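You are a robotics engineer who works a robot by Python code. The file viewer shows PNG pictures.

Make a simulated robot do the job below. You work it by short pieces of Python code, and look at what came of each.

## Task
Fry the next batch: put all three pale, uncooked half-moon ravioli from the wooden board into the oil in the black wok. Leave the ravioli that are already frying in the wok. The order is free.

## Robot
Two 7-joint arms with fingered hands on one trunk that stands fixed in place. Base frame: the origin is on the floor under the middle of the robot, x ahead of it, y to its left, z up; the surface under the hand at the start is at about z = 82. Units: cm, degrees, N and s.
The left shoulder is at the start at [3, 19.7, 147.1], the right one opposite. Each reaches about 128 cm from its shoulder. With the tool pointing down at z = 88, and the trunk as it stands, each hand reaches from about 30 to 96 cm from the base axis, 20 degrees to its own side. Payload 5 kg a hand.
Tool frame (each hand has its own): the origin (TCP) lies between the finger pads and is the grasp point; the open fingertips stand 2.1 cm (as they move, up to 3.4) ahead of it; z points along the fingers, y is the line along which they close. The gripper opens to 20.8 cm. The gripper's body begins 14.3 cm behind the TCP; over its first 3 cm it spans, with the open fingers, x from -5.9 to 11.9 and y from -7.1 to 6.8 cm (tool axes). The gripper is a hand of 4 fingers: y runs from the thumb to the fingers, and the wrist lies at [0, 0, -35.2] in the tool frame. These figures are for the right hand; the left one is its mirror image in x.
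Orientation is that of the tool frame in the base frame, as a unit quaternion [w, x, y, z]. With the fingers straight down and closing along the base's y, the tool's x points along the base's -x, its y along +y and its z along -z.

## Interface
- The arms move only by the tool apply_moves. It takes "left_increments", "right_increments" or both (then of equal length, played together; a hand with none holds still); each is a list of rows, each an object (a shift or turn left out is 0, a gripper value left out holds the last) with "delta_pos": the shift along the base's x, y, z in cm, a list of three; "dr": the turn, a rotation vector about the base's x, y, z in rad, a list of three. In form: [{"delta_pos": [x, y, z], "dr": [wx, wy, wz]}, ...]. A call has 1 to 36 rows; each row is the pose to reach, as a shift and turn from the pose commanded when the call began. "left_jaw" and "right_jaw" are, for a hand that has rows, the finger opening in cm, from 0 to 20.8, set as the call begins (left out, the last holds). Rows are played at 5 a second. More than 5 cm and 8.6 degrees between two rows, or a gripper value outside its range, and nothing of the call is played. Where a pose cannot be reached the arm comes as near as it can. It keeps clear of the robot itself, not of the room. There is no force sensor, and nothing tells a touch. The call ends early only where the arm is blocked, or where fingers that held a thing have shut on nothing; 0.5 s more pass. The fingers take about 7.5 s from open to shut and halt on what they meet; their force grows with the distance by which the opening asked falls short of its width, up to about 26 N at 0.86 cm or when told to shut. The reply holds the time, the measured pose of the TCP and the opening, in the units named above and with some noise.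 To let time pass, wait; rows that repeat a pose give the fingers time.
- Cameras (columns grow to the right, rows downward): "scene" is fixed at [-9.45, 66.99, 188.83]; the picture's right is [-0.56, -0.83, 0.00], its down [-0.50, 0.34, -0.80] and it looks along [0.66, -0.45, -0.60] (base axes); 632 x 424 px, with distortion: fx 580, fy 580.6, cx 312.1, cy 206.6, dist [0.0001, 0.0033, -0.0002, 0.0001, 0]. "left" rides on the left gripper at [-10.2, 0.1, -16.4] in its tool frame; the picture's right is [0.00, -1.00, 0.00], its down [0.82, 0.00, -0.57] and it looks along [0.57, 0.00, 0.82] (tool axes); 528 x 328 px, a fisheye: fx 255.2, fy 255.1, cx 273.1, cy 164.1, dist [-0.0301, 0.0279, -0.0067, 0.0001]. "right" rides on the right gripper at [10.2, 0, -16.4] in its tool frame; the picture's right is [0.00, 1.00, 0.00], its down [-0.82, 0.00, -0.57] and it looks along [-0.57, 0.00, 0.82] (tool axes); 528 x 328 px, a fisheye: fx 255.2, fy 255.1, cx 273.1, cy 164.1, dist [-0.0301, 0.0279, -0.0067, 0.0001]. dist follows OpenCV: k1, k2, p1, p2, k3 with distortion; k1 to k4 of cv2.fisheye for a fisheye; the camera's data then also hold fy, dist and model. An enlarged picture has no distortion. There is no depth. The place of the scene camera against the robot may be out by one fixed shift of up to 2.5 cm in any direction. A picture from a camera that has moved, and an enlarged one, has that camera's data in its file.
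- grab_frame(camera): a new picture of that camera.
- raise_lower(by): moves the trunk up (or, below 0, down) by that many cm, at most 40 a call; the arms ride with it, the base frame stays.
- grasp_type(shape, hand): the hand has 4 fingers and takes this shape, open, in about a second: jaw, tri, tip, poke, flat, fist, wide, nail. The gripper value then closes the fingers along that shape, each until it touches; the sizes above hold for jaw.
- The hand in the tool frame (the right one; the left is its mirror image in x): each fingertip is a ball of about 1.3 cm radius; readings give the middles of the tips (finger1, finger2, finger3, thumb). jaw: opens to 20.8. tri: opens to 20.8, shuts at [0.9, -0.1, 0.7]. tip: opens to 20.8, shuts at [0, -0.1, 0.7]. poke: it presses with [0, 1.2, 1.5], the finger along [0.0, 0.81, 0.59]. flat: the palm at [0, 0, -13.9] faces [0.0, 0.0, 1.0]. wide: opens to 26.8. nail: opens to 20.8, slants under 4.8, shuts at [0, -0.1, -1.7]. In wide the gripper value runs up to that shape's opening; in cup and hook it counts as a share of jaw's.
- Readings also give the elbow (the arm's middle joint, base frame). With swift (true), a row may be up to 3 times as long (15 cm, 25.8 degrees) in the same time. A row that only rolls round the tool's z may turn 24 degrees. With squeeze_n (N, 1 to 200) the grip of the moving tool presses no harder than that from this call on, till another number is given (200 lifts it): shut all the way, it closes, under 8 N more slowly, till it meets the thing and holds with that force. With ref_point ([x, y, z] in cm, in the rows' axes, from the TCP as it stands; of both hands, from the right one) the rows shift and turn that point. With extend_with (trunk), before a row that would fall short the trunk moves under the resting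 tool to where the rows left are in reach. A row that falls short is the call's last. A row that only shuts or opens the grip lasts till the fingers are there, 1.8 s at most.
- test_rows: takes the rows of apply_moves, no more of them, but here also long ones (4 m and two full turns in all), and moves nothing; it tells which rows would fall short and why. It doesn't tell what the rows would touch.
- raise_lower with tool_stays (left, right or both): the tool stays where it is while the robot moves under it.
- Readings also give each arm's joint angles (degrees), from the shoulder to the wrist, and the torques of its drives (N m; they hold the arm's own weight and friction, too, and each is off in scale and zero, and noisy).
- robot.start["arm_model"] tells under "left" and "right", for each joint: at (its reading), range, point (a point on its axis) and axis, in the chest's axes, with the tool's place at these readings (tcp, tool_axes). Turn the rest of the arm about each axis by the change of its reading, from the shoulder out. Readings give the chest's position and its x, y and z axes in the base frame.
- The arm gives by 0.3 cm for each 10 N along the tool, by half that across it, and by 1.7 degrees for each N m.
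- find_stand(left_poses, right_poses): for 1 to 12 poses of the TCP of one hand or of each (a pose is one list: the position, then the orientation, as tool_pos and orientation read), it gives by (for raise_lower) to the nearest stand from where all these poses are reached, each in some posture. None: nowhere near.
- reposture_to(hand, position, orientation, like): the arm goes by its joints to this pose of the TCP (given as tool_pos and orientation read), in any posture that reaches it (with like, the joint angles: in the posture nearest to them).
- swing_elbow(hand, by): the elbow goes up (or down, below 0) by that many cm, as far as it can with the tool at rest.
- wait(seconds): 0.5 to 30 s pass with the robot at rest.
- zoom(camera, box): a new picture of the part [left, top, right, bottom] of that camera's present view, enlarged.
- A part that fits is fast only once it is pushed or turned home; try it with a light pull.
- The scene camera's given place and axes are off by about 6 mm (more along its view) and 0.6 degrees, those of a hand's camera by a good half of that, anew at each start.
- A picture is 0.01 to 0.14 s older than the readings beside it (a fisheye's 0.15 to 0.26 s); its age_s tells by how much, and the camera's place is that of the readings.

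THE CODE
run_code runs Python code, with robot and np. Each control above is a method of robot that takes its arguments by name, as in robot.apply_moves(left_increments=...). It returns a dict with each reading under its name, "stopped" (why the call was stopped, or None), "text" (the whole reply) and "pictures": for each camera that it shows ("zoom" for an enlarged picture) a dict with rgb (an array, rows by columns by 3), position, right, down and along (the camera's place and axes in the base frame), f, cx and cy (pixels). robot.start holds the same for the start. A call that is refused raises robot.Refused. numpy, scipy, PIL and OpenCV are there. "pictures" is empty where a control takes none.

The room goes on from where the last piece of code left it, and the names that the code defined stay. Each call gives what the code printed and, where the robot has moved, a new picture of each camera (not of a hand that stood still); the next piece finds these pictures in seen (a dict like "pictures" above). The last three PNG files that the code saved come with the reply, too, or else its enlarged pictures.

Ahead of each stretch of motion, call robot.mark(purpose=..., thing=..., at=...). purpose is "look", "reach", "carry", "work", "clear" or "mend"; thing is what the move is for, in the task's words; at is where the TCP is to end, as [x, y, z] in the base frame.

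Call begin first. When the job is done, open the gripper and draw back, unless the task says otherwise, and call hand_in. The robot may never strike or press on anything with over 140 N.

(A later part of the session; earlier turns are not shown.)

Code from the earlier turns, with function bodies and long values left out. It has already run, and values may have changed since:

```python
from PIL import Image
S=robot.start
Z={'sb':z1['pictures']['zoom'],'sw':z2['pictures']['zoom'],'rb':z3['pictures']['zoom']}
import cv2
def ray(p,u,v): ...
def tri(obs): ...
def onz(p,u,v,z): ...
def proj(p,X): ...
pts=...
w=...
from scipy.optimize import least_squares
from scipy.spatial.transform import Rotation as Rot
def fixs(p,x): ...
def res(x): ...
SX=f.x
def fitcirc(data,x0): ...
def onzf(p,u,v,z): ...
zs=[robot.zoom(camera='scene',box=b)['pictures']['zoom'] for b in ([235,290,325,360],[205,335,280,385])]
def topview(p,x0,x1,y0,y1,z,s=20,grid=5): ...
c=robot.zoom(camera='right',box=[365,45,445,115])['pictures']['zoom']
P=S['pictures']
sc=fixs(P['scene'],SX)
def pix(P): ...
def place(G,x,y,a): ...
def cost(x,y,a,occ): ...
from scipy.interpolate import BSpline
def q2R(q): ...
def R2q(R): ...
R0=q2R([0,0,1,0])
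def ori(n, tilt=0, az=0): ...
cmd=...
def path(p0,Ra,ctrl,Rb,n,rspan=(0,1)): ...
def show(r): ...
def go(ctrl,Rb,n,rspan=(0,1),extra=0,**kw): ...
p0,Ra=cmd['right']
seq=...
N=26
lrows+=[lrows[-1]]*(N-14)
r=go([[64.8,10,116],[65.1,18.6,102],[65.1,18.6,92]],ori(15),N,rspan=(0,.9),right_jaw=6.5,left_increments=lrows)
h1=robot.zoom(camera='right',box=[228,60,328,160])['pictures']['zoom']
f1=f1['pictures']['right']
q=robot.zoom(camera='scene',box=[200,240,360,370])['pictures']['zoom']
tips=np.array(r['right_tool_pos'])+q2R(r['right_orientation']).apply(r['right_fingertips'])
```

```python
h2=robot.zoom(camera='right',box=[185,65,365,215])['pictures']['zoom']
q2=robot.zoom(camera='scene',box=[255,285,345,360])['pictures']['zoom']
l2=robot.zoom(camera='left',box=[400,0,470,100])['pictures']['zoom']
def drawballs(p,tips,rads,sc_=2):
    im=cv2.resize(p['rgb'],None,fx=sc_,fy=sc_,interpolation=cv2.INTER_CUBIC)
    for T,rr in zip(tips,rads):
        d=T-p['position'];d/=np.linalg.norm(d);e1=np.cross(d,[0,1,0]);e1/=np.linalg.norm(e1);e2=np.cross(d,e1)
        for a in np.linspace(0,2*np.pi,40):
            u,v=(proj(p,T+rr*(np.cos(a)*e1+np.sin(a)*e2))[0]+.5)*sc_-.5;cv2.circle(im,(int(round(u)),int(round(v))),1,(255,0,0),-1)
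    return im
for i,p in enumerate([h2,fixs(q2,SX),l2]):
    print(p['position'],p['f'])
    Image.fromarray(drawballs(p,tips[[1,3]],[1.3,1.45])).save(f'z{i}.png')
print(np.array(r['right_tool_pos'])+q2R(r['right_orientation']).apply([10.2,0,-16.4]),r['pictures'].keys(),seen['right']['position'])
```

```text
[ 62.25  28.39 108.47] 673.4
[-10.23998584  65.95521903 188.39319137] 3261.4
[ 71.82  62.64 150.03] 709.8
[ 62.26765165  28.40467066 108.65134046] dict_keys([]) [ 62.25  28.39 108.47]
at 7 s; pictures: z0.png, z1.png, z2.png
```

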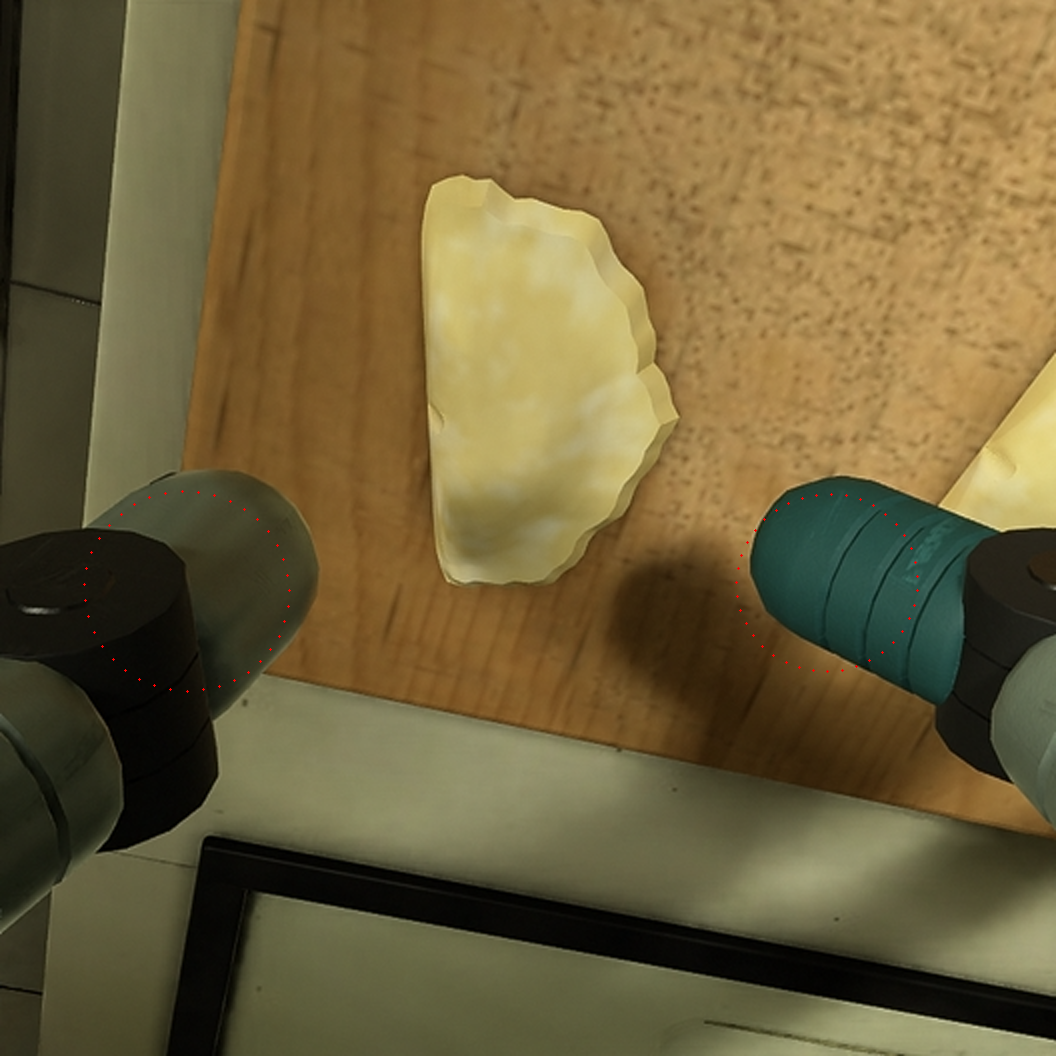

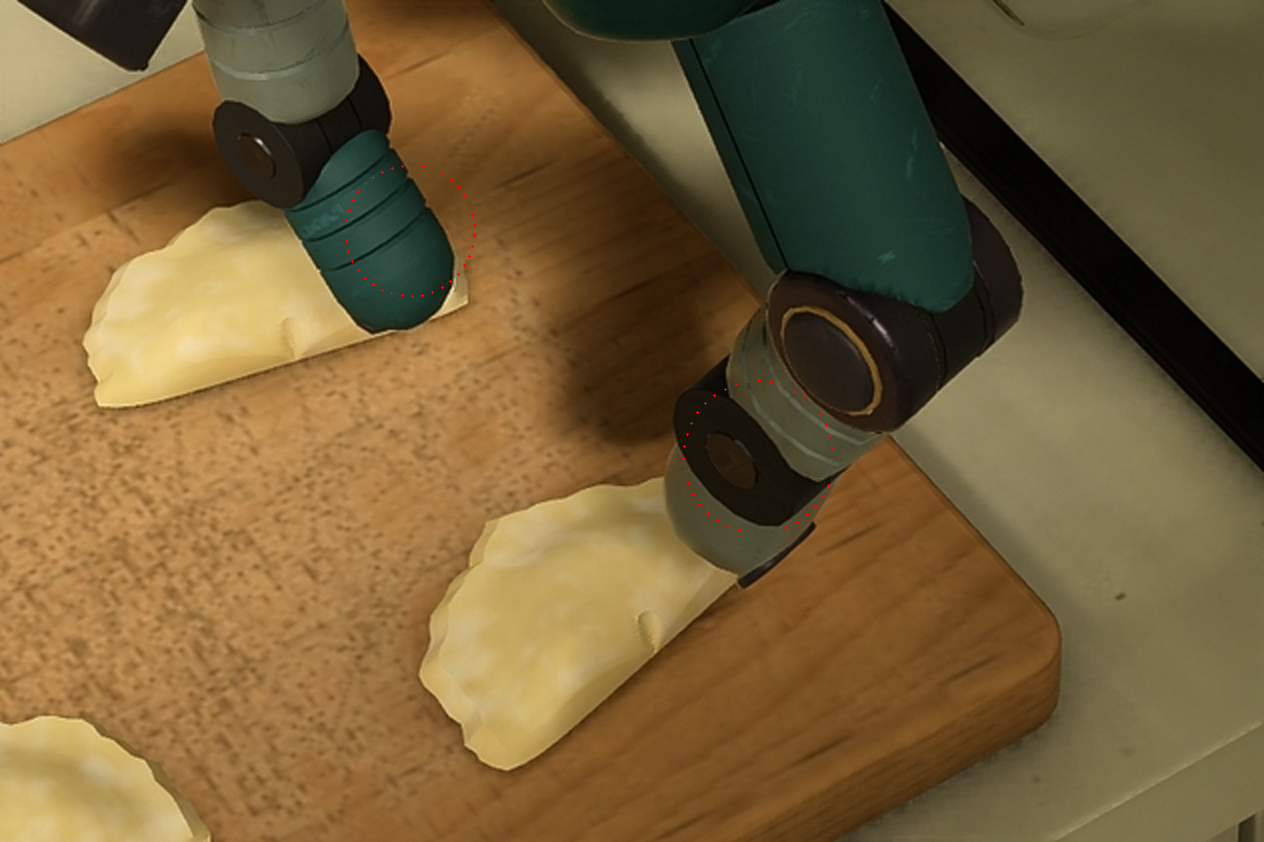

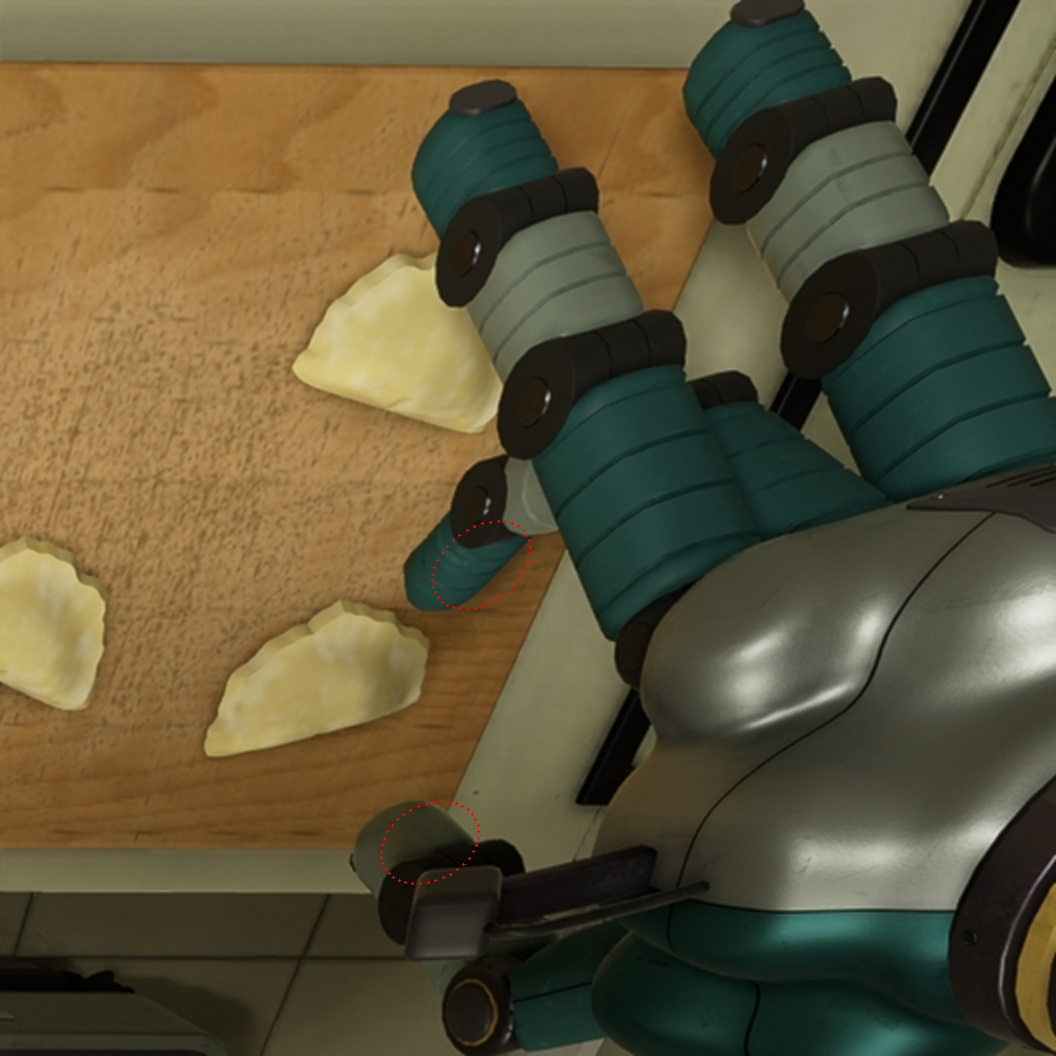

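```python
def fixc(p,x):
    q=dict(p);M=np.stack([p['right'],p['down'],p['along']],1);R=Rot.from_rotvec(M@x[3:6]).as_matrix()
    q['position']=p['position']+M@x[:3]
    for a in['right','down','along']:q[a]=R@p[a]
    return q
O=[] # (cam, pose id, picture, name, uv)
for k,v in pts.items():
    if k[0]=='b':continue
    O+=[(0,0,Z['sb'],k,v[0]),(1,1,Z['lb'],k,v[1]),(2,2,Z['rb'],k,v[2])]
for k,v in w.items():
    if k in('tipl','tipr','redcap'):continue
    O+=[(0,0,Z['sw'],k,v[0]),(1,1,Z['lw'],k,v[1]),(2,2,Z['rw'],k,v[2])]
hf=lambda u,v:((u+.5)/2-.5,(v+.5)/2-.5)
O+=[(2,4,h2,'F',hf(838,565)),(2,4,h2,'T',hf(214,572)),(0,0,q2,'F',hf(391,267)),(0,0,q2,'T',hf(741,497)),(1,3,l2,'F',hf(452,567)),(1,3,l2,'T',hf(403,843)),
(2,4,h2,'Bab',hf(679,416)),(1,1,zs[2],'Bab',(234,355)),(1,3,l2,'Bab',hf(343,600)),(2,2,c,'Bab',(135,266)),
(2,4,h2,'Bat',hf(661,424)),(1,1,zs[2],'Bat',(234,365)),(1,3,l2,'Bat',hf(346,611)),(0,0,q2,'Bat',hf(497,521)),(2,2,c,'Bat',(144,260)),
(2,4,h2,'Bn',hf(443,424)),(0,0,q2,'Bn',hf(642,612)),(2,2,c,'Bn',(153,178)),
(2,4,h2,'An',hf(1016,468)),(0,0,q2,'An',hf(288,319)),(1,1,zs[2],'An',(251,206)),(2,2,c,'An',(127,385))]
names=sorted({o[3] for o in O});X0=np.array([tri([(o[2],*o[4]) for o in O if o[3]==n])[0] for n in names])
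def resb(x):
    cam=x[:18].reshape(3,6);pz=x[18:48].reshape(5,6);X=x[48:].reshape(-1,3);rr=[]
    for ci,pi,p,n,uv in O:
        o,d=ray(fixc(p,cam[ci]+pz[pi]),*uv);rr+=list((np.eye(3)-np.outer(d,d))@(X[names.index(n)]-o)/(0.05 if pi==4 else .09))
    rr+=list(cam[0,:3]/1.5)+list(cam[0,3:]/.008)
    for i in(1,2): rr+=list(cam[i,:3]/.25)+list(cam[i,3:]/.005)
    rr+=list(pz[:,:3].ravel()/.1)+list(pz[:,3:].ravel()/.0015)
    rr+=list((X[names.index('F')]-tips[1])/.1)+list((X[names.index('T')]-tips[3])/.1)
    return np.array(rr)
fb=least_squares(resb,np.r_[np.zeros(48),X0.ravel()]);CAM=fb.x[:18].reshape(3,6);PZ=fb.x[18:48].reshape(5,6)
sd=np.sqrt(np.diag(np.linalg.inv(fb.jac.T@fb.jac)))
np.set_printoptions(suppress=True,precision=3)
print(fb.cost*2,np.abs(fb.fun).max());print(CAM);print(PZ)
for n,X,s_ in zip(names,fb.x[48:].reshape(-1,3),sd[48:].reshape(-1,3)):print(n,X.round(2),s_.round(2))
print(tips)
```

```text
35.777240947354215 2.295016022113603
[[ 1.933 -0.467  0.53   0.003  0.006 -0.001]
 [ 0.175  0.025 -0.118  0.     0.006  0.003]
 [-0.192  0.177 -0.187 -0.002 -0.001  0.001]]
[[ 0.009 -0.002  0.002  0.     0.    -0.   ]
 [ 0.004 -0.006 -0.008  0.     0.     0.   ]
 [ 0.009 -0.006  0.005  0.     0.     0.   ]
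 [ 0.024  0.01  -0.011 -0.     0.     0.   ]
 [-0.04   0.034 -0.034 -0.    -0.    -0.   ]]
A+ [75.15 23.56 84.29] [0.11 0.11 0.2 ]
A- [73.38 15.48 84.24] [0.11 0.11 0.19]
An [74.3  19.39 85.2 ] [0.1  0.1  0.18]
B+ [62.22 21.6  84.44] [0.1  0.11 0.19]
B- [64.35 13.66 84.39] [0.1  0.11 0.18]
Bab [67.87 18.41 84.29] [0.08 0.1  0.18]
Bat [67.46 18.46 84.87] [0.08 0.1  0.17]
Bn [63.37 17.58 85.33] [0.08 0.1  0.17]
C+ [66.62 35.33 84.39] [0.12 0.11 0.22]
C- [63.92 27.44 84.39] [0.11 0.11 0.2 ]
F [69.25 19.65 91.43] [0.07 0.07 0.09]
T [60.25 17.31 91.64] [0.07 0.08 0.09]
redball [ 83.39 -28.92  96.16] [0.21 0.24 0.29]
rivet1 [ 97.23 -27.07  95.26] [0.26 0.25 0.31]
rivet2 [ 88.62 -28.93  95.12] [0.23 0.25 0.3 ]
tipfar [ 89.56 -18.72  89.85] [0.2  0.2  0.27]
[[79.799 26.301 94.194]
 [69.245 19.633 91.448]
 [81.677 19.143 94.344]
 [60.217 17.279 91.682]]
at 7 s; pictures: none, as the robot has not moved
```

```python
r=go([[65.45,18.1,89],[65.45,18.1,86.3]],None,8)
def near(name='z0.png',box=[185,75,365,215]):
    p=robot.zoom(camera='right',box=box)['pictures']['zoom'];Image.fromarray(p['rgb']).save(name);return fixc(p,CAM[2])
def scn(X,name='z1.png',hw=50):
    u,v=proj(fixc(P['scene'],CAM[0]),X)[0]
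    p=robot.zoom(camera='scene',box=[int(u-hw),int(v-hw*.7),int(u+hw),int(v+hw*.7)])['pictures']['zoom'];Image.fromarray(p['rgb']).save(name);return fixc(p,CAM[0])
hn=near();sn=scn([65.3,18,86])
```

```text
t 9.2 stopped None
right_tool_pos [65.31, 18.04, 86.56]
right_orientation [0.0, 0.61, 0.793, -0.002]
right_grip_width 6.57
right_fingertips [[3.71, 16.41, -1.93], [-0.02, 4.5, 0.83], [-3.69, 16.39, -2.06], [0.02, -4.83, 0.6]]
right_joint angles [-16.2, 81.0, 10.3, 79.2, -51.3, 38.8, 49.4]
right_joint torques [-16.4, -51.77, 13.95, -10.3, -0.59, 0.23, 0.43]
right_elbow [48.88, -7.94, 155.03]
chest position [0.59, 0.35, 146.75]
tips base [[80.22, 25.84, 88.43], [69.66, 19.17, 85.72], [82.1, 18.68, 88.58], [60.64, 16.82, 85.98]]
at 9 s; pictures: scene, right, z0.png, z1.png
```

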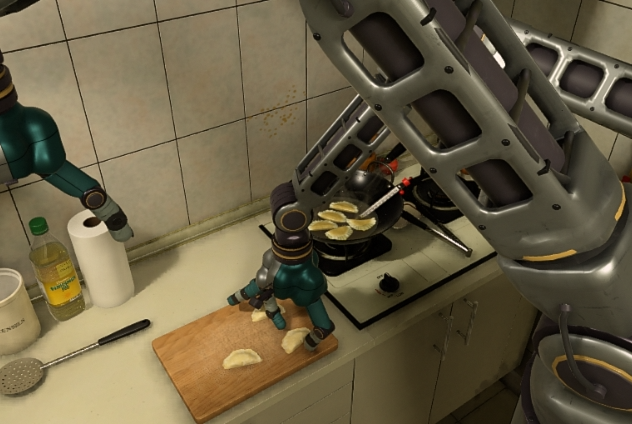

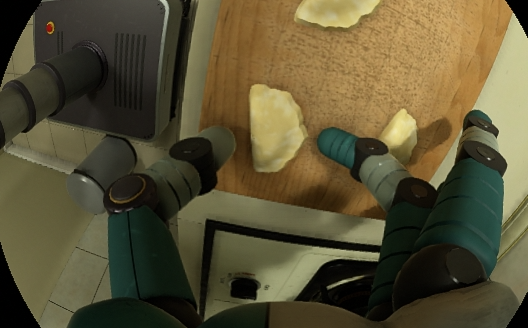

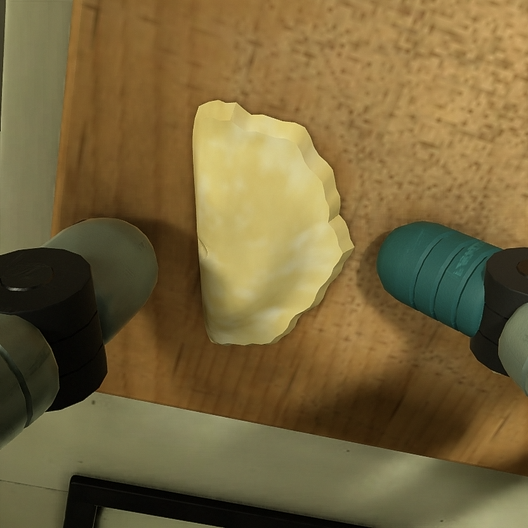

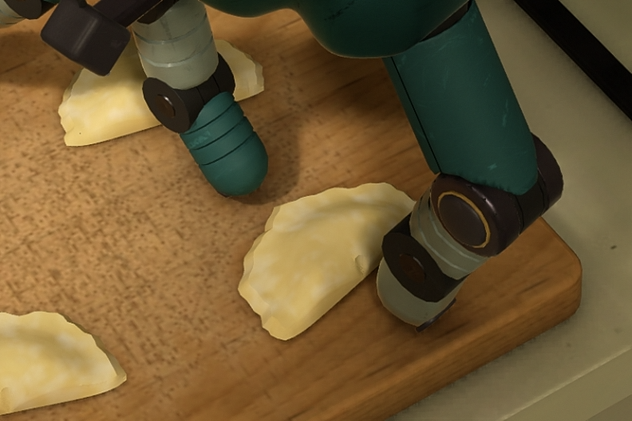

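```python
def planefit(pa,pb,box,zs_,s=20):
    out=[]
    for z in zs_:
        A_=cv2.cvtColor(topview(pa,*box,z,s,grid=1000),cv2.COLOR_RGB2GRAY);B_=cv2.cvtColor(topview(pb,*box,z,s,grid=1000),cv2.COLOR_RGB2GRAY)
        nm=lambda I:np.clip(128+400*(I/np.maximum(cv2.GaussianBlur(I.astype(np.float32),(0,0),6),1)-1),0,255).astype(np.uint8)
        m=cv2.erode(((A_>55)&(B_>55)).astype(np.uint8),np.ones((25,25),np.uint8))
        A_,B_=nm(A_),nm(B_)
        p0_=cv2.goodFeaturesToTrack(A_,400,.02,6,mask=m);p1_,st,e=cv2.calcOpticalFlowPyrLK(A_,B_,p0_,None,winSize=(21,21),maxLevel=1)
        M,inl=cv2.estimateAffinePartial2D(p0_[st==1],p1_[st==1],ransacReprojThreshold=.8)
        out.append((z,round(float(np.hypot(*M[0,:2])),4),int(inl.sum()),(np.median((p1_-p0_)[st==1][inl[:,0]==1],0)/s).round(2)))
    return out
print(hn['position'],fixc(h2,CAM[2])['position'])
for o_ in planefit(fixc(h2,CAM[2]),hn,(59,76,12,27),[83.5,84,84.5]):print(o_)
for o_ in planefit(fixc(Z['lb'],CAM[1]),hn,(59,76,12,27),[83.5,84,84.5]):print(o_)
print(tri([(sn,356,258),(hn,211,252)]),tri([(sn,281,207),(hn,345,250)]),tri([(sn,238,166),(hn,419,266)]))
```

```text
[ 62.504  27.875 103.055] [ 62.074  28.305 108.724]
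(83.5, 1.004, 225, array([-0.14, -0.11], dtype=float32))
(84, 0.9977, 200, array([-0.16, -0.09], dtype=float32))
(84.5, 0.9915, 191, array([-0.18, -0.07], dtype=float32))
(83.5, 1.0126, 116, array([-0.08, -0.39], dtype=float32))
(84, 0.9946, 301, array([-0.08, -0.21], dtype=float32))
(84.5, 0.9764, 274, array([-0.08, -0.01], dtype=float32))
(array([63.7 , 17.52, 84.75]), [0.06, 0.06]) (array([67.81, 18.32, 84.2 ]), [0.09, 0.09]) (array([69.94, 18.86, 84.99]), [0.01, 0.01])
at 9 s; pictures: none, as the robot has not moved
```

```python
r=go([[65.55,18.05,85.85]],None,2,extra=5,right_jaw=0,squeeze_n=5)
print(r['text'][:300])
hn=near();sn=scn([65.3,18,86])
```

```text
t 11.1 stopped None
right_tool_pos [65.26, 18.05, 86.6]
right_orientation [-0.003, 0.608, 0.794, -0.004]
right_grip_width 3.78
right_fingertips [[3.71, 16.41, -1.93], [-0.06, 3.06, 0.81], [-3.69, 16.39, -2.06], [0.0, -3.64, 0.58]]
right_joint angles [-15.9, 81.3, 10.8, 78.4, -50.8, 39.7, 48.5]
right_joint torques [-12.94, -46.53, 11.09, -10.67, -1.31, -0.69, 0.38]
right_elbow [49.01, -7.69, 154.55]
chest position [0.48, 0.33, 146.78]
tips base [[80.15, 25.92, 88.37], [68.22, 18.79, 85.76], [82.06, 18.77, 88.5], [61.74, 17.1, 86.06]]
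t: 11.1
left_tool_pos: [61.46, 62.66, 133.63]
left_orientation: [-0.001, 0.0, 1.0, 0.0]
left_grip_width: 20.79
left_shape: jaw
left_fingertips: [[-3.66, 11.76, 0.83], [0.01, 11.71, 0.85], [3.73, 11.72, 0.81], [-0.04, -12.0, 0.61]]
left_joint angles: [20.5, 23.2, -12.1, 81.6, -13.5, 65.6, 63.2]
left_
at 11 s; pictures: scene, right, z0.png, z1.png
```

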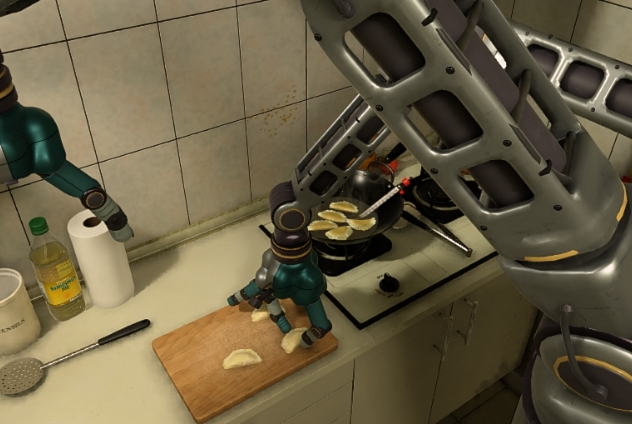

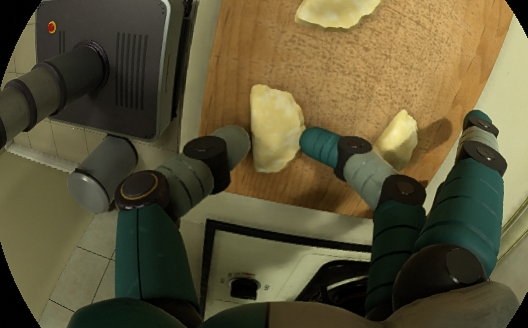

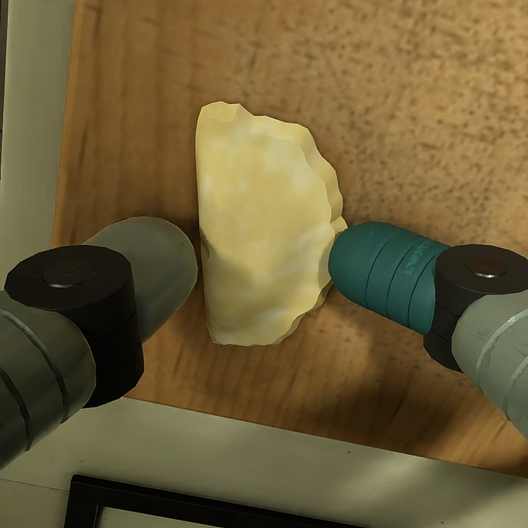

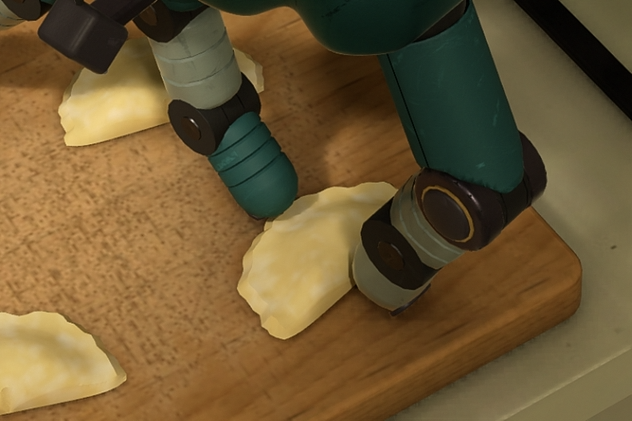

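```python
hn2=near('z0.png',[230,105,330,185]);sn2=scn([65.3,18,85],'z1.png',32)
l3=robot.zoom(camera='left',box=[405,25,450,78])['pictures']['zoom'];Image.fromarray(l3['rgb']).save('z2.png')
def jac(r):
    m=S['arm_model']['right'];pt=np.array(m['point']);ax=np.array(m['axis']);tcp=np.array(m['tcp'])
    dq=np.radians(np.array(r['right_joint angles'])-m['at'])
    for i in range(7):
        R=Rot.from_rotvec(ax[i]*dq[i])
        if i<6: pt[i+1:]=pt[i]+R.apply(pt[i+1:]-pt[i]);ax[i+1:]=R.apply(ax[i+1:])
        tcp=pt[i]+R.apply(tcp-pt[i])
    return np.cross(ax,tcp-pt)/100,ax
J,ax=jac(r);dt=np.array(r['right_joint torques'])-[-16.4,-51.77,13.95,-10.3,-0.59,0.23,0.43]
print(J,dt,-np.linalg.lstsq(J,dt,rcond=None)[0]);print(hn2['position'],hn['position'])
```

```text
[[ 0.148 -0.582 -0.212]
 [-0.663  0.041 -0.666]
 [-0.211  0.715  0.231]
 [-0.677 -0.12  -0.21 ]
 [-0.201  0.101  0.   ]
 [-0.157 -0.315  0.001]
 [ 0.     0.    -0.   ]] [ 3.46  5.24 -2.86 -0.37 -0.72 -0.92 -0.05] [-4.243 -0.556 12.127]
[ 62.706  27.935 102.996] [ 62.706  27.935 102.996]
at 11 s; pictures: z0.png, z1.png, z2.png
```

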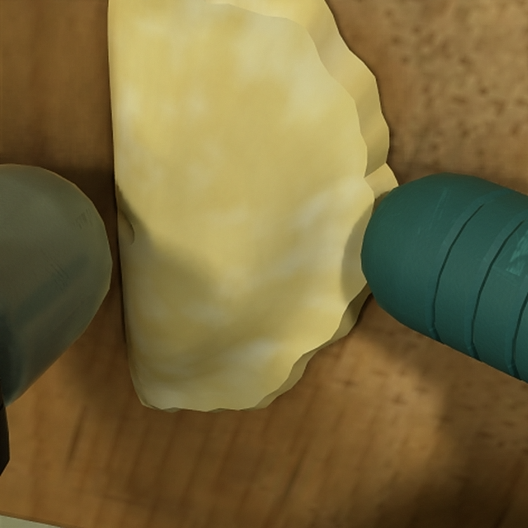

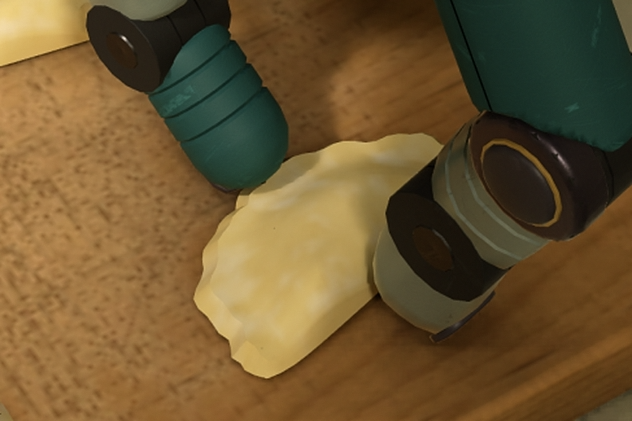

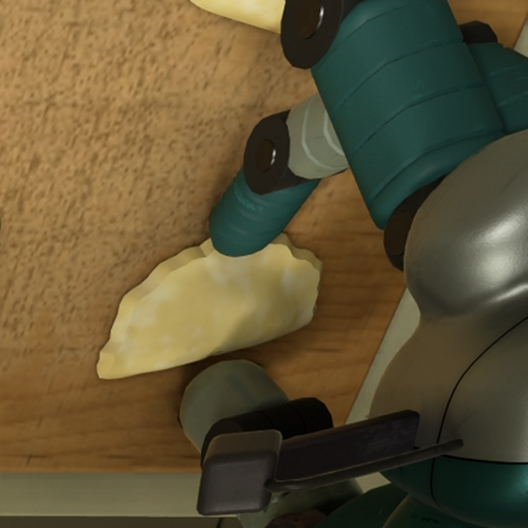

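```python
def rowsto(pl,**kw):
    p0,Ra=cmd['right']
    r=robot.apply_moves(right_increments=[{'delta_pos':(np.array(p)-p0).tolist()} for p in pl],**kw)
    cmd['right']=(np.array(pl[-1],float),Ra)
    if r['stopped']: print(r['text'])
    show(r);return r
robot.mark(purpose='carry',thing='first uncooked raviolo, into the oil in the wok',at=[96.5,-9,94])
r=rowsto([[65.55,18.05,z] for z in (86.1,86.25,86.3,86.35,86.4,86.5,86.8,87.3,88,88.8)])
hn2=near('z0.png',[220,85,340,205]);sn2=scn([65.3,18,86],'z1.png',36)
```

```text
t 13.8 stopped None
right_tool_pos [65.43, 17.95, 88.97]
right_orientation [0.001, 0.61, 0.793, 0.0]
right_grip_width 0.18
right_fingertips [[3.72, 13.13, 0.2], [-0.02, 0.98, 0.81], [-3.63, 13.2, 0.1], [0.01, -1.9, 0.51]]
right_joint angles [-16.6, 78.5, 10.6, 80.9, -50.5, 39.5, 49.2]
right_joint torques [-15.67, -52.76, 15.03, -11.25, -0.46, 0.54, 0.37]
right_elbow [48.61, -8.03, 157.06]
chest position [0.52, 0.37, 146.8]
tips base [[77.17, 24.91, 88.78], [66.38, 18.18, 88.16], [79.12, 17.83, 88.89], [63.59, 17.47, 88.46]]
at 14 s; pictures: scene, right, z0.png, z1.png
```

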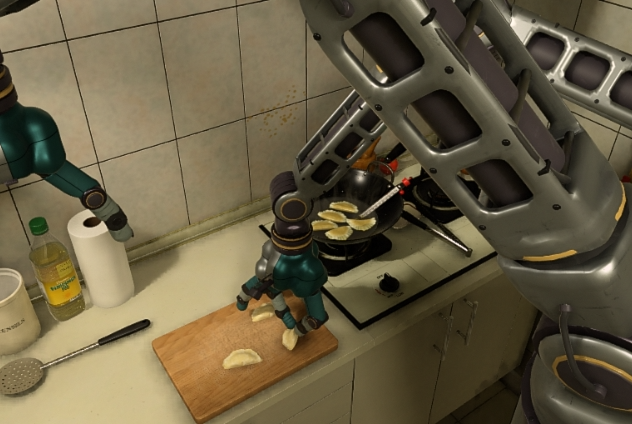

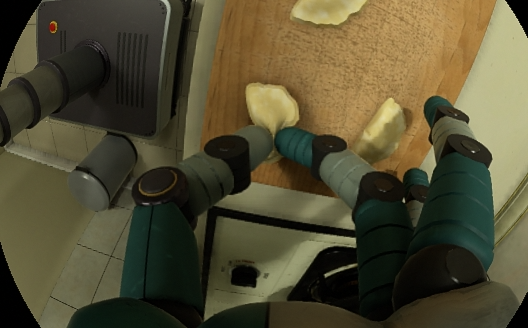

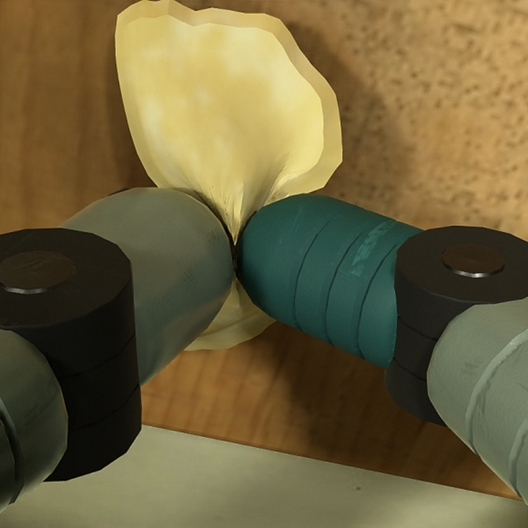

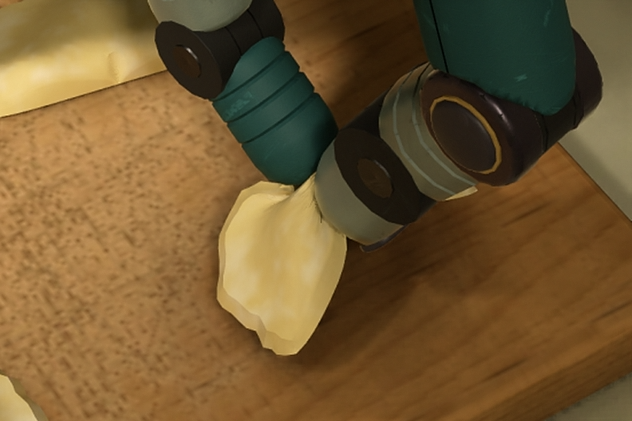

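```python
l3=fixc(robot.zoom(camera='left',box=[405,25,455,78])['pictures']['zoom'],CAM[1]);Image.fromarray(l3['rgb']).save('z2.png')
hn3=near('z0.png',[215,65,335,185])
print(tri([(hn2,135,6),(sn2,283,353)]),tri([(hn2,270,15),(sn2,219,297)]))
```

```text
(array([62.56, 21.12, 84.97]), [0.04, 0.04]) (array([65.12, 21.6 , 85.03]), [0.07, 0.07])
at 14 s; pictures: z2.png, z0.png
```

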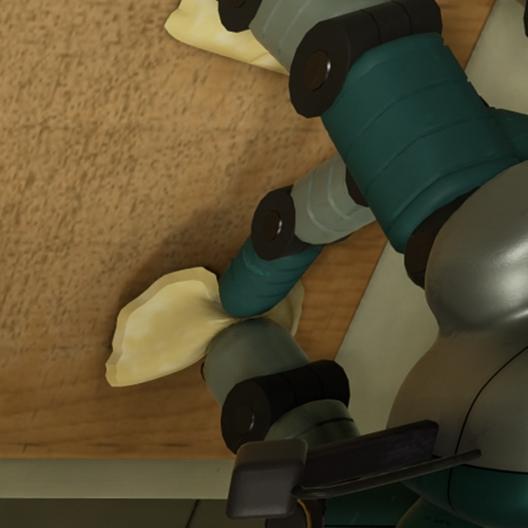

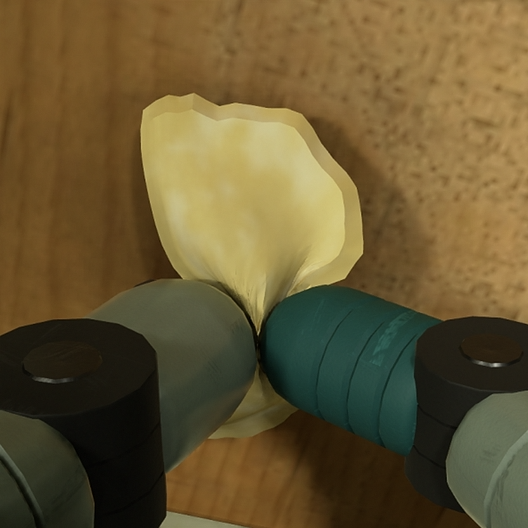

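```python
WC3=np.array([89.7,-12.7,107.5]);WR=20.4
aa=np.linspace(0,2*np.pi,120)
WOK=np.array([[WC3[0]+rr*np.cos(a),WC3[1]+rr*np.sin(a),WC3[2]-np.sqrt(WR**2-rr**2)] for rr in np.linspace(2,16.95,30) for a in aa])
THERM=np.linspace([87.6,-16.5,90],[83.7,-31,99],20)
def handpts(op):
    y=op/2;sp=[13.1,.2] if op<1 else ([14.6,-.8] if op<3 else [16.4,-2])
    L=[np.linspace([0,1.1+y,.8],[0,5+y,-4],5),np.linspace([0,-1.7-y,.6],[0,-6-y,-5],5),[[0,1.3+y,1.2],[0,-1.9-y,1.1]]]
    for x in(-3.7,3.7):L.append(np.linspace([x,*sp],[x,5,-14],10))
    return np.vstack(L)
from scipy.spatial import cKDTree
TW=cKDTree(WOK);TT=cKDTree(THERM)
RAV=np.array([[x,y,z] for x in(-4,4) for y in(-2.5,1.5) for z in (4.1,)])
def check(ctrl,Rb,n,op,rspan=(0,1),start=None):
    p0,Ra=start or cmd['right'];out=[];prev=np.zeros(3)
    for row in path(p0,Ra,ctrl,Rb,n,rspan):
        p=p0+row['delta_pos'];R=Rot.from_rotvec(row['dr'])*Ra;H=p+R.apply(handpts(op));V=p+R.apply(RAV)
        out.append([*p,TW.query(H)[0].min()-1.5,TT.query(H)[0].min()-2.5,TW.query(V)[0].min(),H[:,0].max()+1.5,H[:,2].min()-1.45,np.linalg.norm(row['delta_pos']-prev)]);prev=np.array(row['delta_pos'])
    print('x y z | wok therm rav xmax zmin step');print(np.array(out).round(1))
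ctrl=[[66,17.5,102],[80,5,106],[96.1,-9.15,106],[96.1,-9.15,95.0]];Rb=ori(20,15,20)
check(ctrl,Rb,24,0.2,(.1,.85))
```

```text
x y z | wok therm rav xmax zmin step
[[ 65.6  18.   89.   14.4  32.9  21.1  80.7  86.4   0.2]
 [ 65.6  18.   89.7  14.2  32.8  20.7  80.7  87.1   0.7]
 [ 65.7  17.9  90.9  14.   32.7  20.   80.8  88.3   1.2]
 [ 65.9  17.7  92.5  13.6  32.6  19.1  81.   89.9   1.6]
 [ 66.3  17.3  94.5  13.   32.3  17.8  81.4  91.8   2. ]
 [ 67.   16.7  96.7  12.2  32.   16.3  82.1  94.    2.4]
 [ 68.1  15.6  98.9  11.3  31.4  14.4  83.2  96.3   2.7]
 [ 69.8  14.1 101.   10.4  30.5  12.1  84.9  98.3   3. ]
 [ 71.9  12.2 102.6   9.6  29.4   9.6  87.   99.9   3.3]
 [ 74.4  10.1 103.7   9.   28.1   7.1  89.4 100.9   3.5]
 [ 77.    7.7 104.4   8.4  26.8   5.2  92.  101.6   3.6]
 [ 79.7   5.3 104.9   6.9  24.5   4.3  94.7 102.1   3.6]
 [ 82.4   2.9 105.2   6.2  21.9   5.7  97.4 102.4   3.6]
 [ 85.1   0.6 105.4   6.8  19.5   4.9 100.  102.5   3.6]
 [ 87.7  -1.7 105.3   8.2  17.4   5.  102.5 102.4   3.5]
 [ 90.1  -3.9 104.9   9.3  15.5   6.2 104.9 101.9   3.3]
 [ 92.3  -5.8 103.9   9.3  13.8   6.4 107.  100.9   3. ]
 [ 94.   -7.3 102.4   8.1  12.2   6.2 108.7  99.4   2.7]
 [ 95.1  -8.3 100.6   6.5  10.7   5.1 109.8  97.5   2.4]
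 [ 95.7  -8.8  98.7   4.9   9.5   3.8 110.4  95.7   2. ]
 [ 96.   -9.1  97.1   3.7   8.5   2.6 110.7  94.1   1.6]
 [ 96.1  -9.1  96.    2.8   7.7   1.7 110.8  92.9   1.2]
 [ 96.1  -9.1  95.2   2.4   7.2   1.1 110.8  92.2   0.7]
 [ 96.1  -9.2  95.    2.3   7.    1.  110.8  92.    0.2]]
at 14 s; pictures: none, as the robot has not moved
```

```python
r=go(ctrl,Rb,24,(.1,.85))
hn=near('z0.png',[170,40,380,230]);sn=scn([93,-10,92],'z1.png',55)
```

```text
t 19.1 stopped None
right_tool_pos [95.92, -9.22, 95.14]
right_orientation [0.075, 0.569, 0.812, 0.107]
right_grip_width 0.17
right_fingertips [[3.72, 13.13, 0.2], [-0.02, 0.98, 0.81], [-3.63, 13.2, 0.1], [0.01, -1.9, 0.51]]
right_joint angles [8.0, 77.9, 19.4, 54.4, -50.4, 42.5, 7.6]
right_joint torques [-19.81, -59.25, 15.53, -14.08, -0.58, -1.12, 0.43]
right_elbow [50.36, -26.74, 151.13]
chest position [0.65, 0.24, 146.85]
tips base [[106.62, -1.38, 98.35], [97.01, -8.84, 94.61], [109.17, -8.27, 98.46], [94.32, -9.79, 94.16]]
at 19 s; pictures: scene, right, z0.png, z1.png
```

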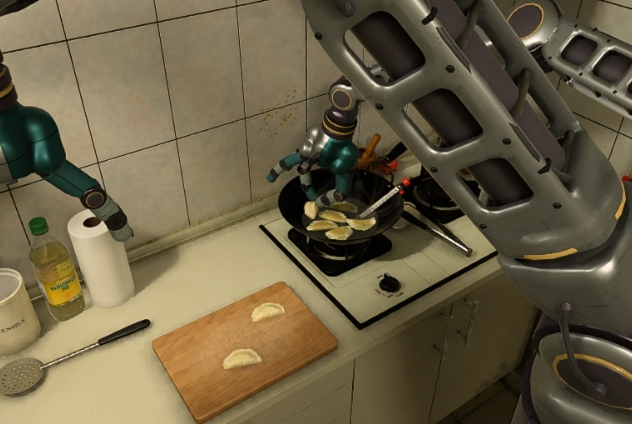

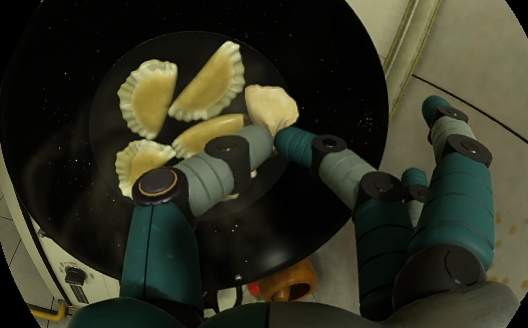

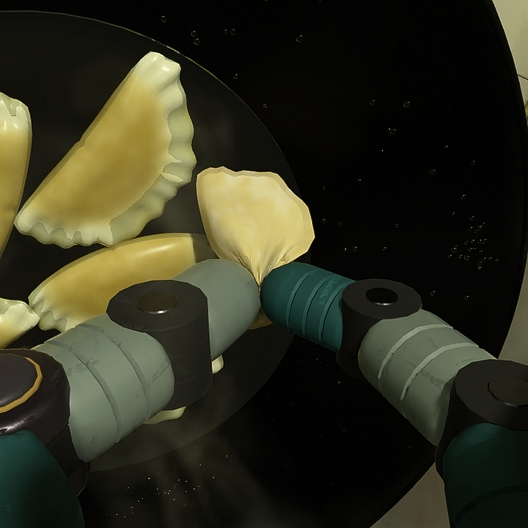

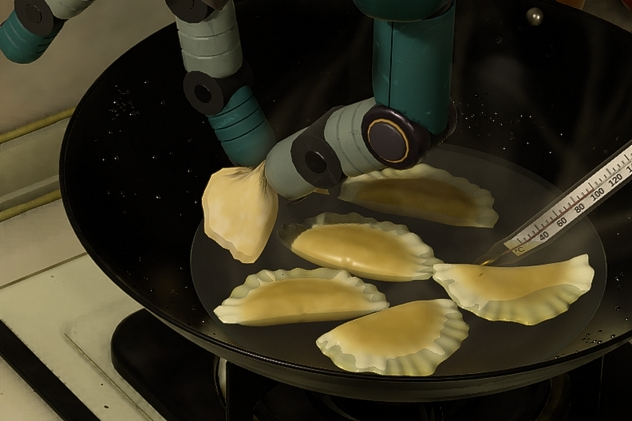

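```python
print(tri([(hn,203,172),(sn,247,262)]),tri([(hn,155,52),(sn,216,312)]))
robot.mark(purpose='clear',thing='first raviolo, let go in the oil',at=[96.2,-9.2,94.4])
r=go([[96.25,-9.2,94.4]],None,3,extra=8,right_jaw=5.8)
hn=near('z0.png',[170,40,380,230]);sn=scn([93,-10,92],'z1.png',55)
```

```text
(array([93.92, -6.35, 89.77]), [0.01, 0.01]) (array([91.15, -2.72, 90.04]), [0.1, 0.1])
t 21.4 stopped None
right_tool_pos [95.97, -9.45, 94.63]
right_orientation [0.075, 0.569, 0.812, 0.107]
right_grip_width 5.73
right_fingertips [[3.66, 16.47, -1.97], [0.01, 4.23, 0.89], [-3.7, 16.43, -2.05], [-0.06, -4.44, 0.63]]
right_joint angles [8.1, 78.6, 19.4, 53.5, -50.3, 42.5, 7.1]
right_joint torques [-20.44, -58.99, 15.65, -14.45, -0.49, -1.06, 0.42]
right_elbow [50.42, -26.58, 150.06]
chest position [0.65, 0.25, 146.84]
tips base [[109.19, -0.75, 100.8], [100.02, -7.97, 94.87], [111.65, -7.69, 100.87], [92.11, -10.91, 92.87]]
at 21 s; pictures: scene, right, z0.png, z1.png
```

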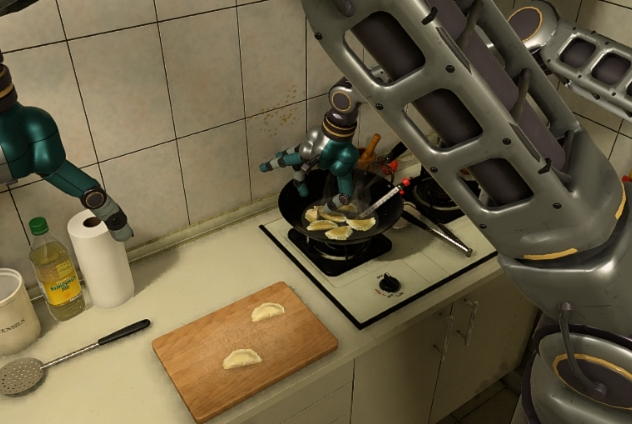

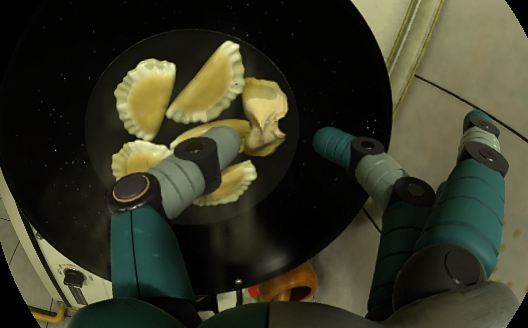

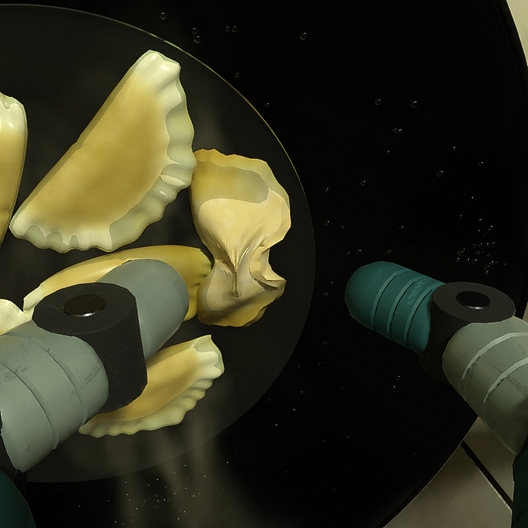

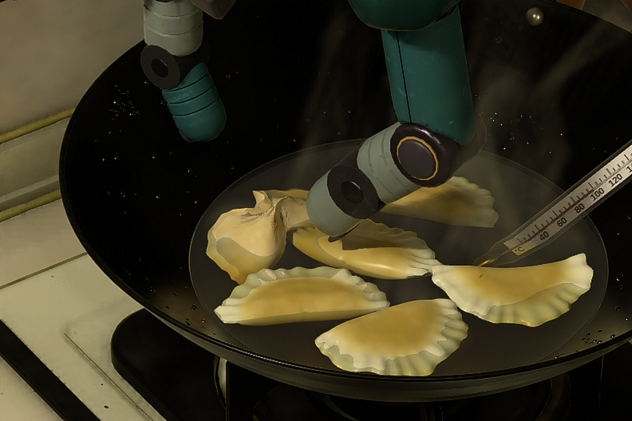

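```python
ctrl=[[95.5,-9,104],[86,5,105],[76.55,19.05,101],[76.55,19.05,88.5]];Rb=ori(-12.5)
check(ctrl,Rb,20,5.8,(.15,.85))
robot.mark(purpose='reach',thing='second uncooked raviolo on the wooden board',at=[76.5,19.05,86.4])
r=go(ctrl,Rb,20,(.15,.85))
hn=near('z0.png');sn=scn([93,-10,92],'z1.png',55)
im=topview(hn,70,83,12,26,84.4,40,1)
tp=np.array(r['right_tool_pos'])+q2R(r['right_orientation']).apply(r['right_fingertips'])
for T,rr in zip(tp[[1,3]],(1.3,1.45)):cv2.circle(im,(int((26-T[1])*40),int((83-T[0])*40)),int(rr*40),(255,0,0),1)
Image.fromarray(im).save('t1.png')
```

```text
x y z | wok therm rav xmax zmin step
[[ 96.2  -9.2  94.7   1.5   4.8   0.7 113.4  90.9   0.3]
 [ 96.1  -9.1  95.6   2.2   5.5   1.4 113.3  91.8   0.9]
 [ 95.9  -8.9  97.    3.2   6.3   2.5 113.1  93.3   1.5]
 [ 95.4  -8.4  98.9   4.6   7.5   3.9 112.6  95.1   2. ]
 [ 94.5  -7.3 100.9   5.8   9.4   5.  111.7  97.1   2.5]
 [ 93.1  -5.4 102.6   6.8  11.8   5.1 110.5  98.9   2.9]
 [ 91.4  -2.8 103.6   7.   14.5   4.4 108.9 100.    3.3]
 [ 89.4   0.  104.    5.6  17.4   3.4 107.  100.5   3.5]
 [ 87.3   3.1 103.9   4.4  20.6   4.7 105.  100.6   3.7]
 [ 85.2   6.3 103.6   5.4  23.9   3.1 102.9 100.4   3.8]
 [ 83.    9.4 103.    6.6  26.2   3.4 100.7 100.    3.8]
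 [ 81.1  12.4 102.    8.1  27.5   5.5  99.   99.1   3.7]
 [ 79.3  14.9 100.3   7.4  27.3   8.3  97.4  97.5   3.5]
 [ 78.   16.9  98.    6.2  26.9  10.9  96.3  95.4   3.3]
 [ 77.2  18.   95.5   5.4  26.3  13.   95.5  92.8   2.9]
 [ 76.8  18.7  93.1   5.9  26.3  14.7  95.1  90.5   2.5]
 [ 76.6  18.9  91.2   6.5  26.3  16.   94.9  88.5   2. ]
 [ 76.6  19.   89.7   6.9  26.2  16.9  94.9  87.    1.5]
 [ 76.6  19.   88.8   7.1  26.2  17.5  94.9  86.2   0.9]
 [ 76.6  19.   88.5   7.2  26.2  17.7  94.9  85.8   0.3]]
t 25.8 stopped None
right_tool_pos [76.5, 18.94, 88.66]
right_orientation [-0.001, 0.78, 0.625, 0.0]
right_grip_width 5.75
right_fingertips [[3.66, 16.47, -1.97], [0.01, 4.23, 0.89], [-3.7, 16.43, -2.05], [-0.06, -4.44, 0.63]]
right_joint angles [-15.9, 87.6, 10.9, 55.5, -40.1, 50.8, 59.1]
right_joint torques [-17.7, -58.22, 12.32, -13.71, -0.63, 0.43, 0.47]
right_elbow [48.73, -5.95, 149.88]
chest position [0.61, 0.33, 146.81]
tips base [[93.37, 18.92, 90.61], [80.63, 18.03, 87.76], [91.73, 11.74, 90.68], [72.15, 19.85, 88.04]]
at 26 s; pictures: scene, right, z0.png, z1.png, t1.png
```

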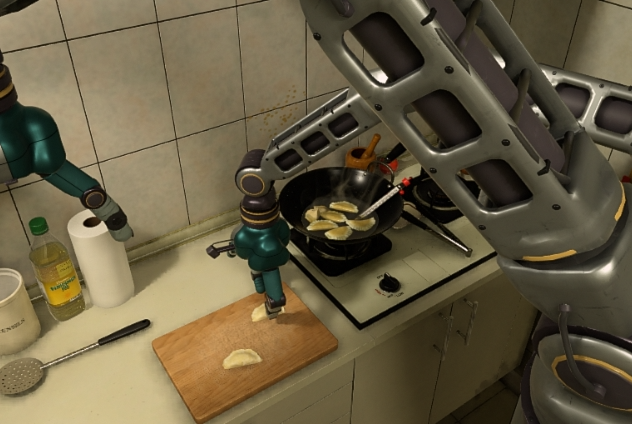

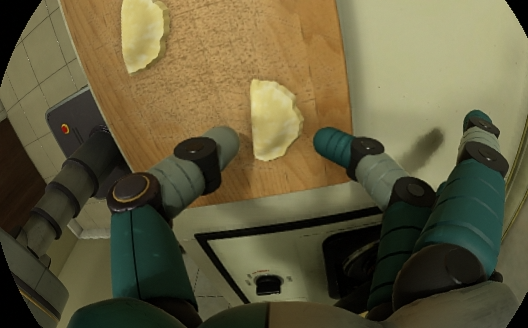

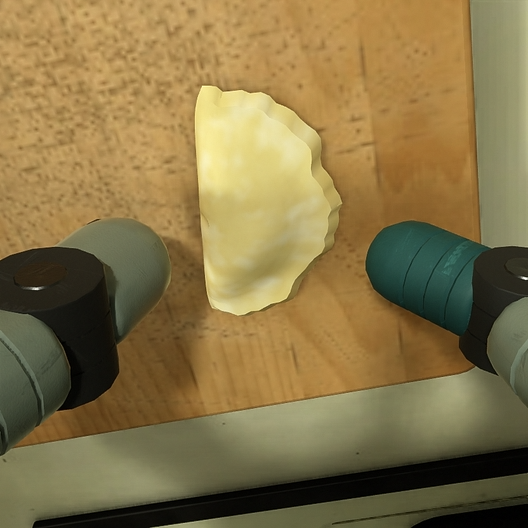

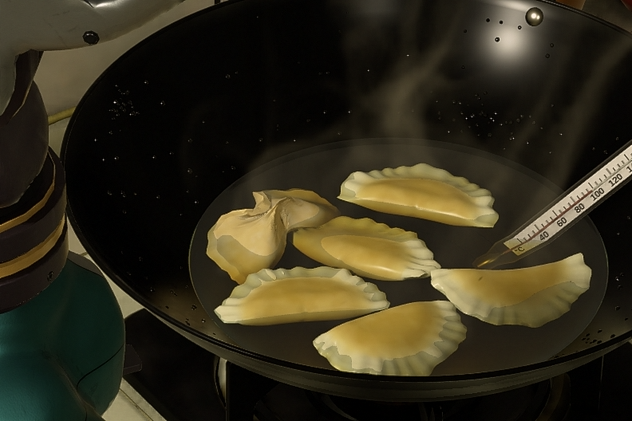

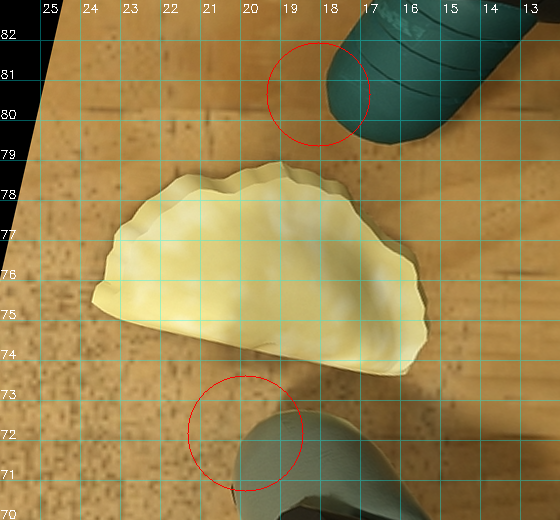

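```python
r=go([[76.55,19.15,86.3]],None,4)
r=rowsto([[76.55,19.15,86.3]],right_jaw=2.6)
hn=near('z0.png',[220,75,340,195])
l3=fixc(robot.zoom(camera='left',box=[400,0,455,45])['pictures']['zoom'],CAM[1]);Image.fromarray(l3['rgb']).save('z2.png')
sn=scn([76.3,19,86],'z1.png',32)
```

```text
t 26.9 stopped None
right_tool_pos [76.4, 19.21, 86.6]
right_orientation [-0.001, 0.78, 0.625, 0.0]
right_grip_width 5.73
right_fingertips [[3.66, 16.47, -1.97], [0.0, 4.15, 0.83], [-3.7, 16.43, -2.05], [-0.06, -4.44, 0.63]]
right_joint angles [-15.2, 90.0, 11.7, 53.4, -41.5, 50.7, 59.2]
right_joint torques [-17.62, -56.49, 11.9, -13.21, -0.65, 0.49, 0.45]
right_elbow [48.81, -5.66, 147.68]
chest position [0.59, 0.32, 146.84]
tips base [[93.27, 19.19, 88.55], [80.45, 18.31, 85.76], [91.63, 12.01, 88.62], [72.05, 20.12, 85.98]]
t 28.2 stopped None
right_tool_pos [76.4, 19.19, 86.56]
right_orientation [-0.002, 0.78, 0.625, -0.001]
right_grip_width 2.7
right_fingertips [[3.75, 14.38, -0.35], [-0.07, 2.17, 0.7], [-3.7, 14.36, -0.36], [-0.03, -2.81, 0.44]]
right_joint angles [-15.1, 90.0, 11.7, 53.4, -41.5, 50.7, 59.2]
right_joint torques [-18.06, -56.83, 11.66, -13.19, -0.74, 0.36, 0.44]
right_elbow [48.93, -5.54, 147.55]
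chest position [0.6, 0.32, 146.83]
tips base [[91.25, 19.71, 86.85], [78.5, 18.65, 85.85], [89.61, 12.45, 86.85], [73.65, 19.77, 86.13]]
at 28 s; pictures: scene, right, z0.png, z2.png, z1.png
```

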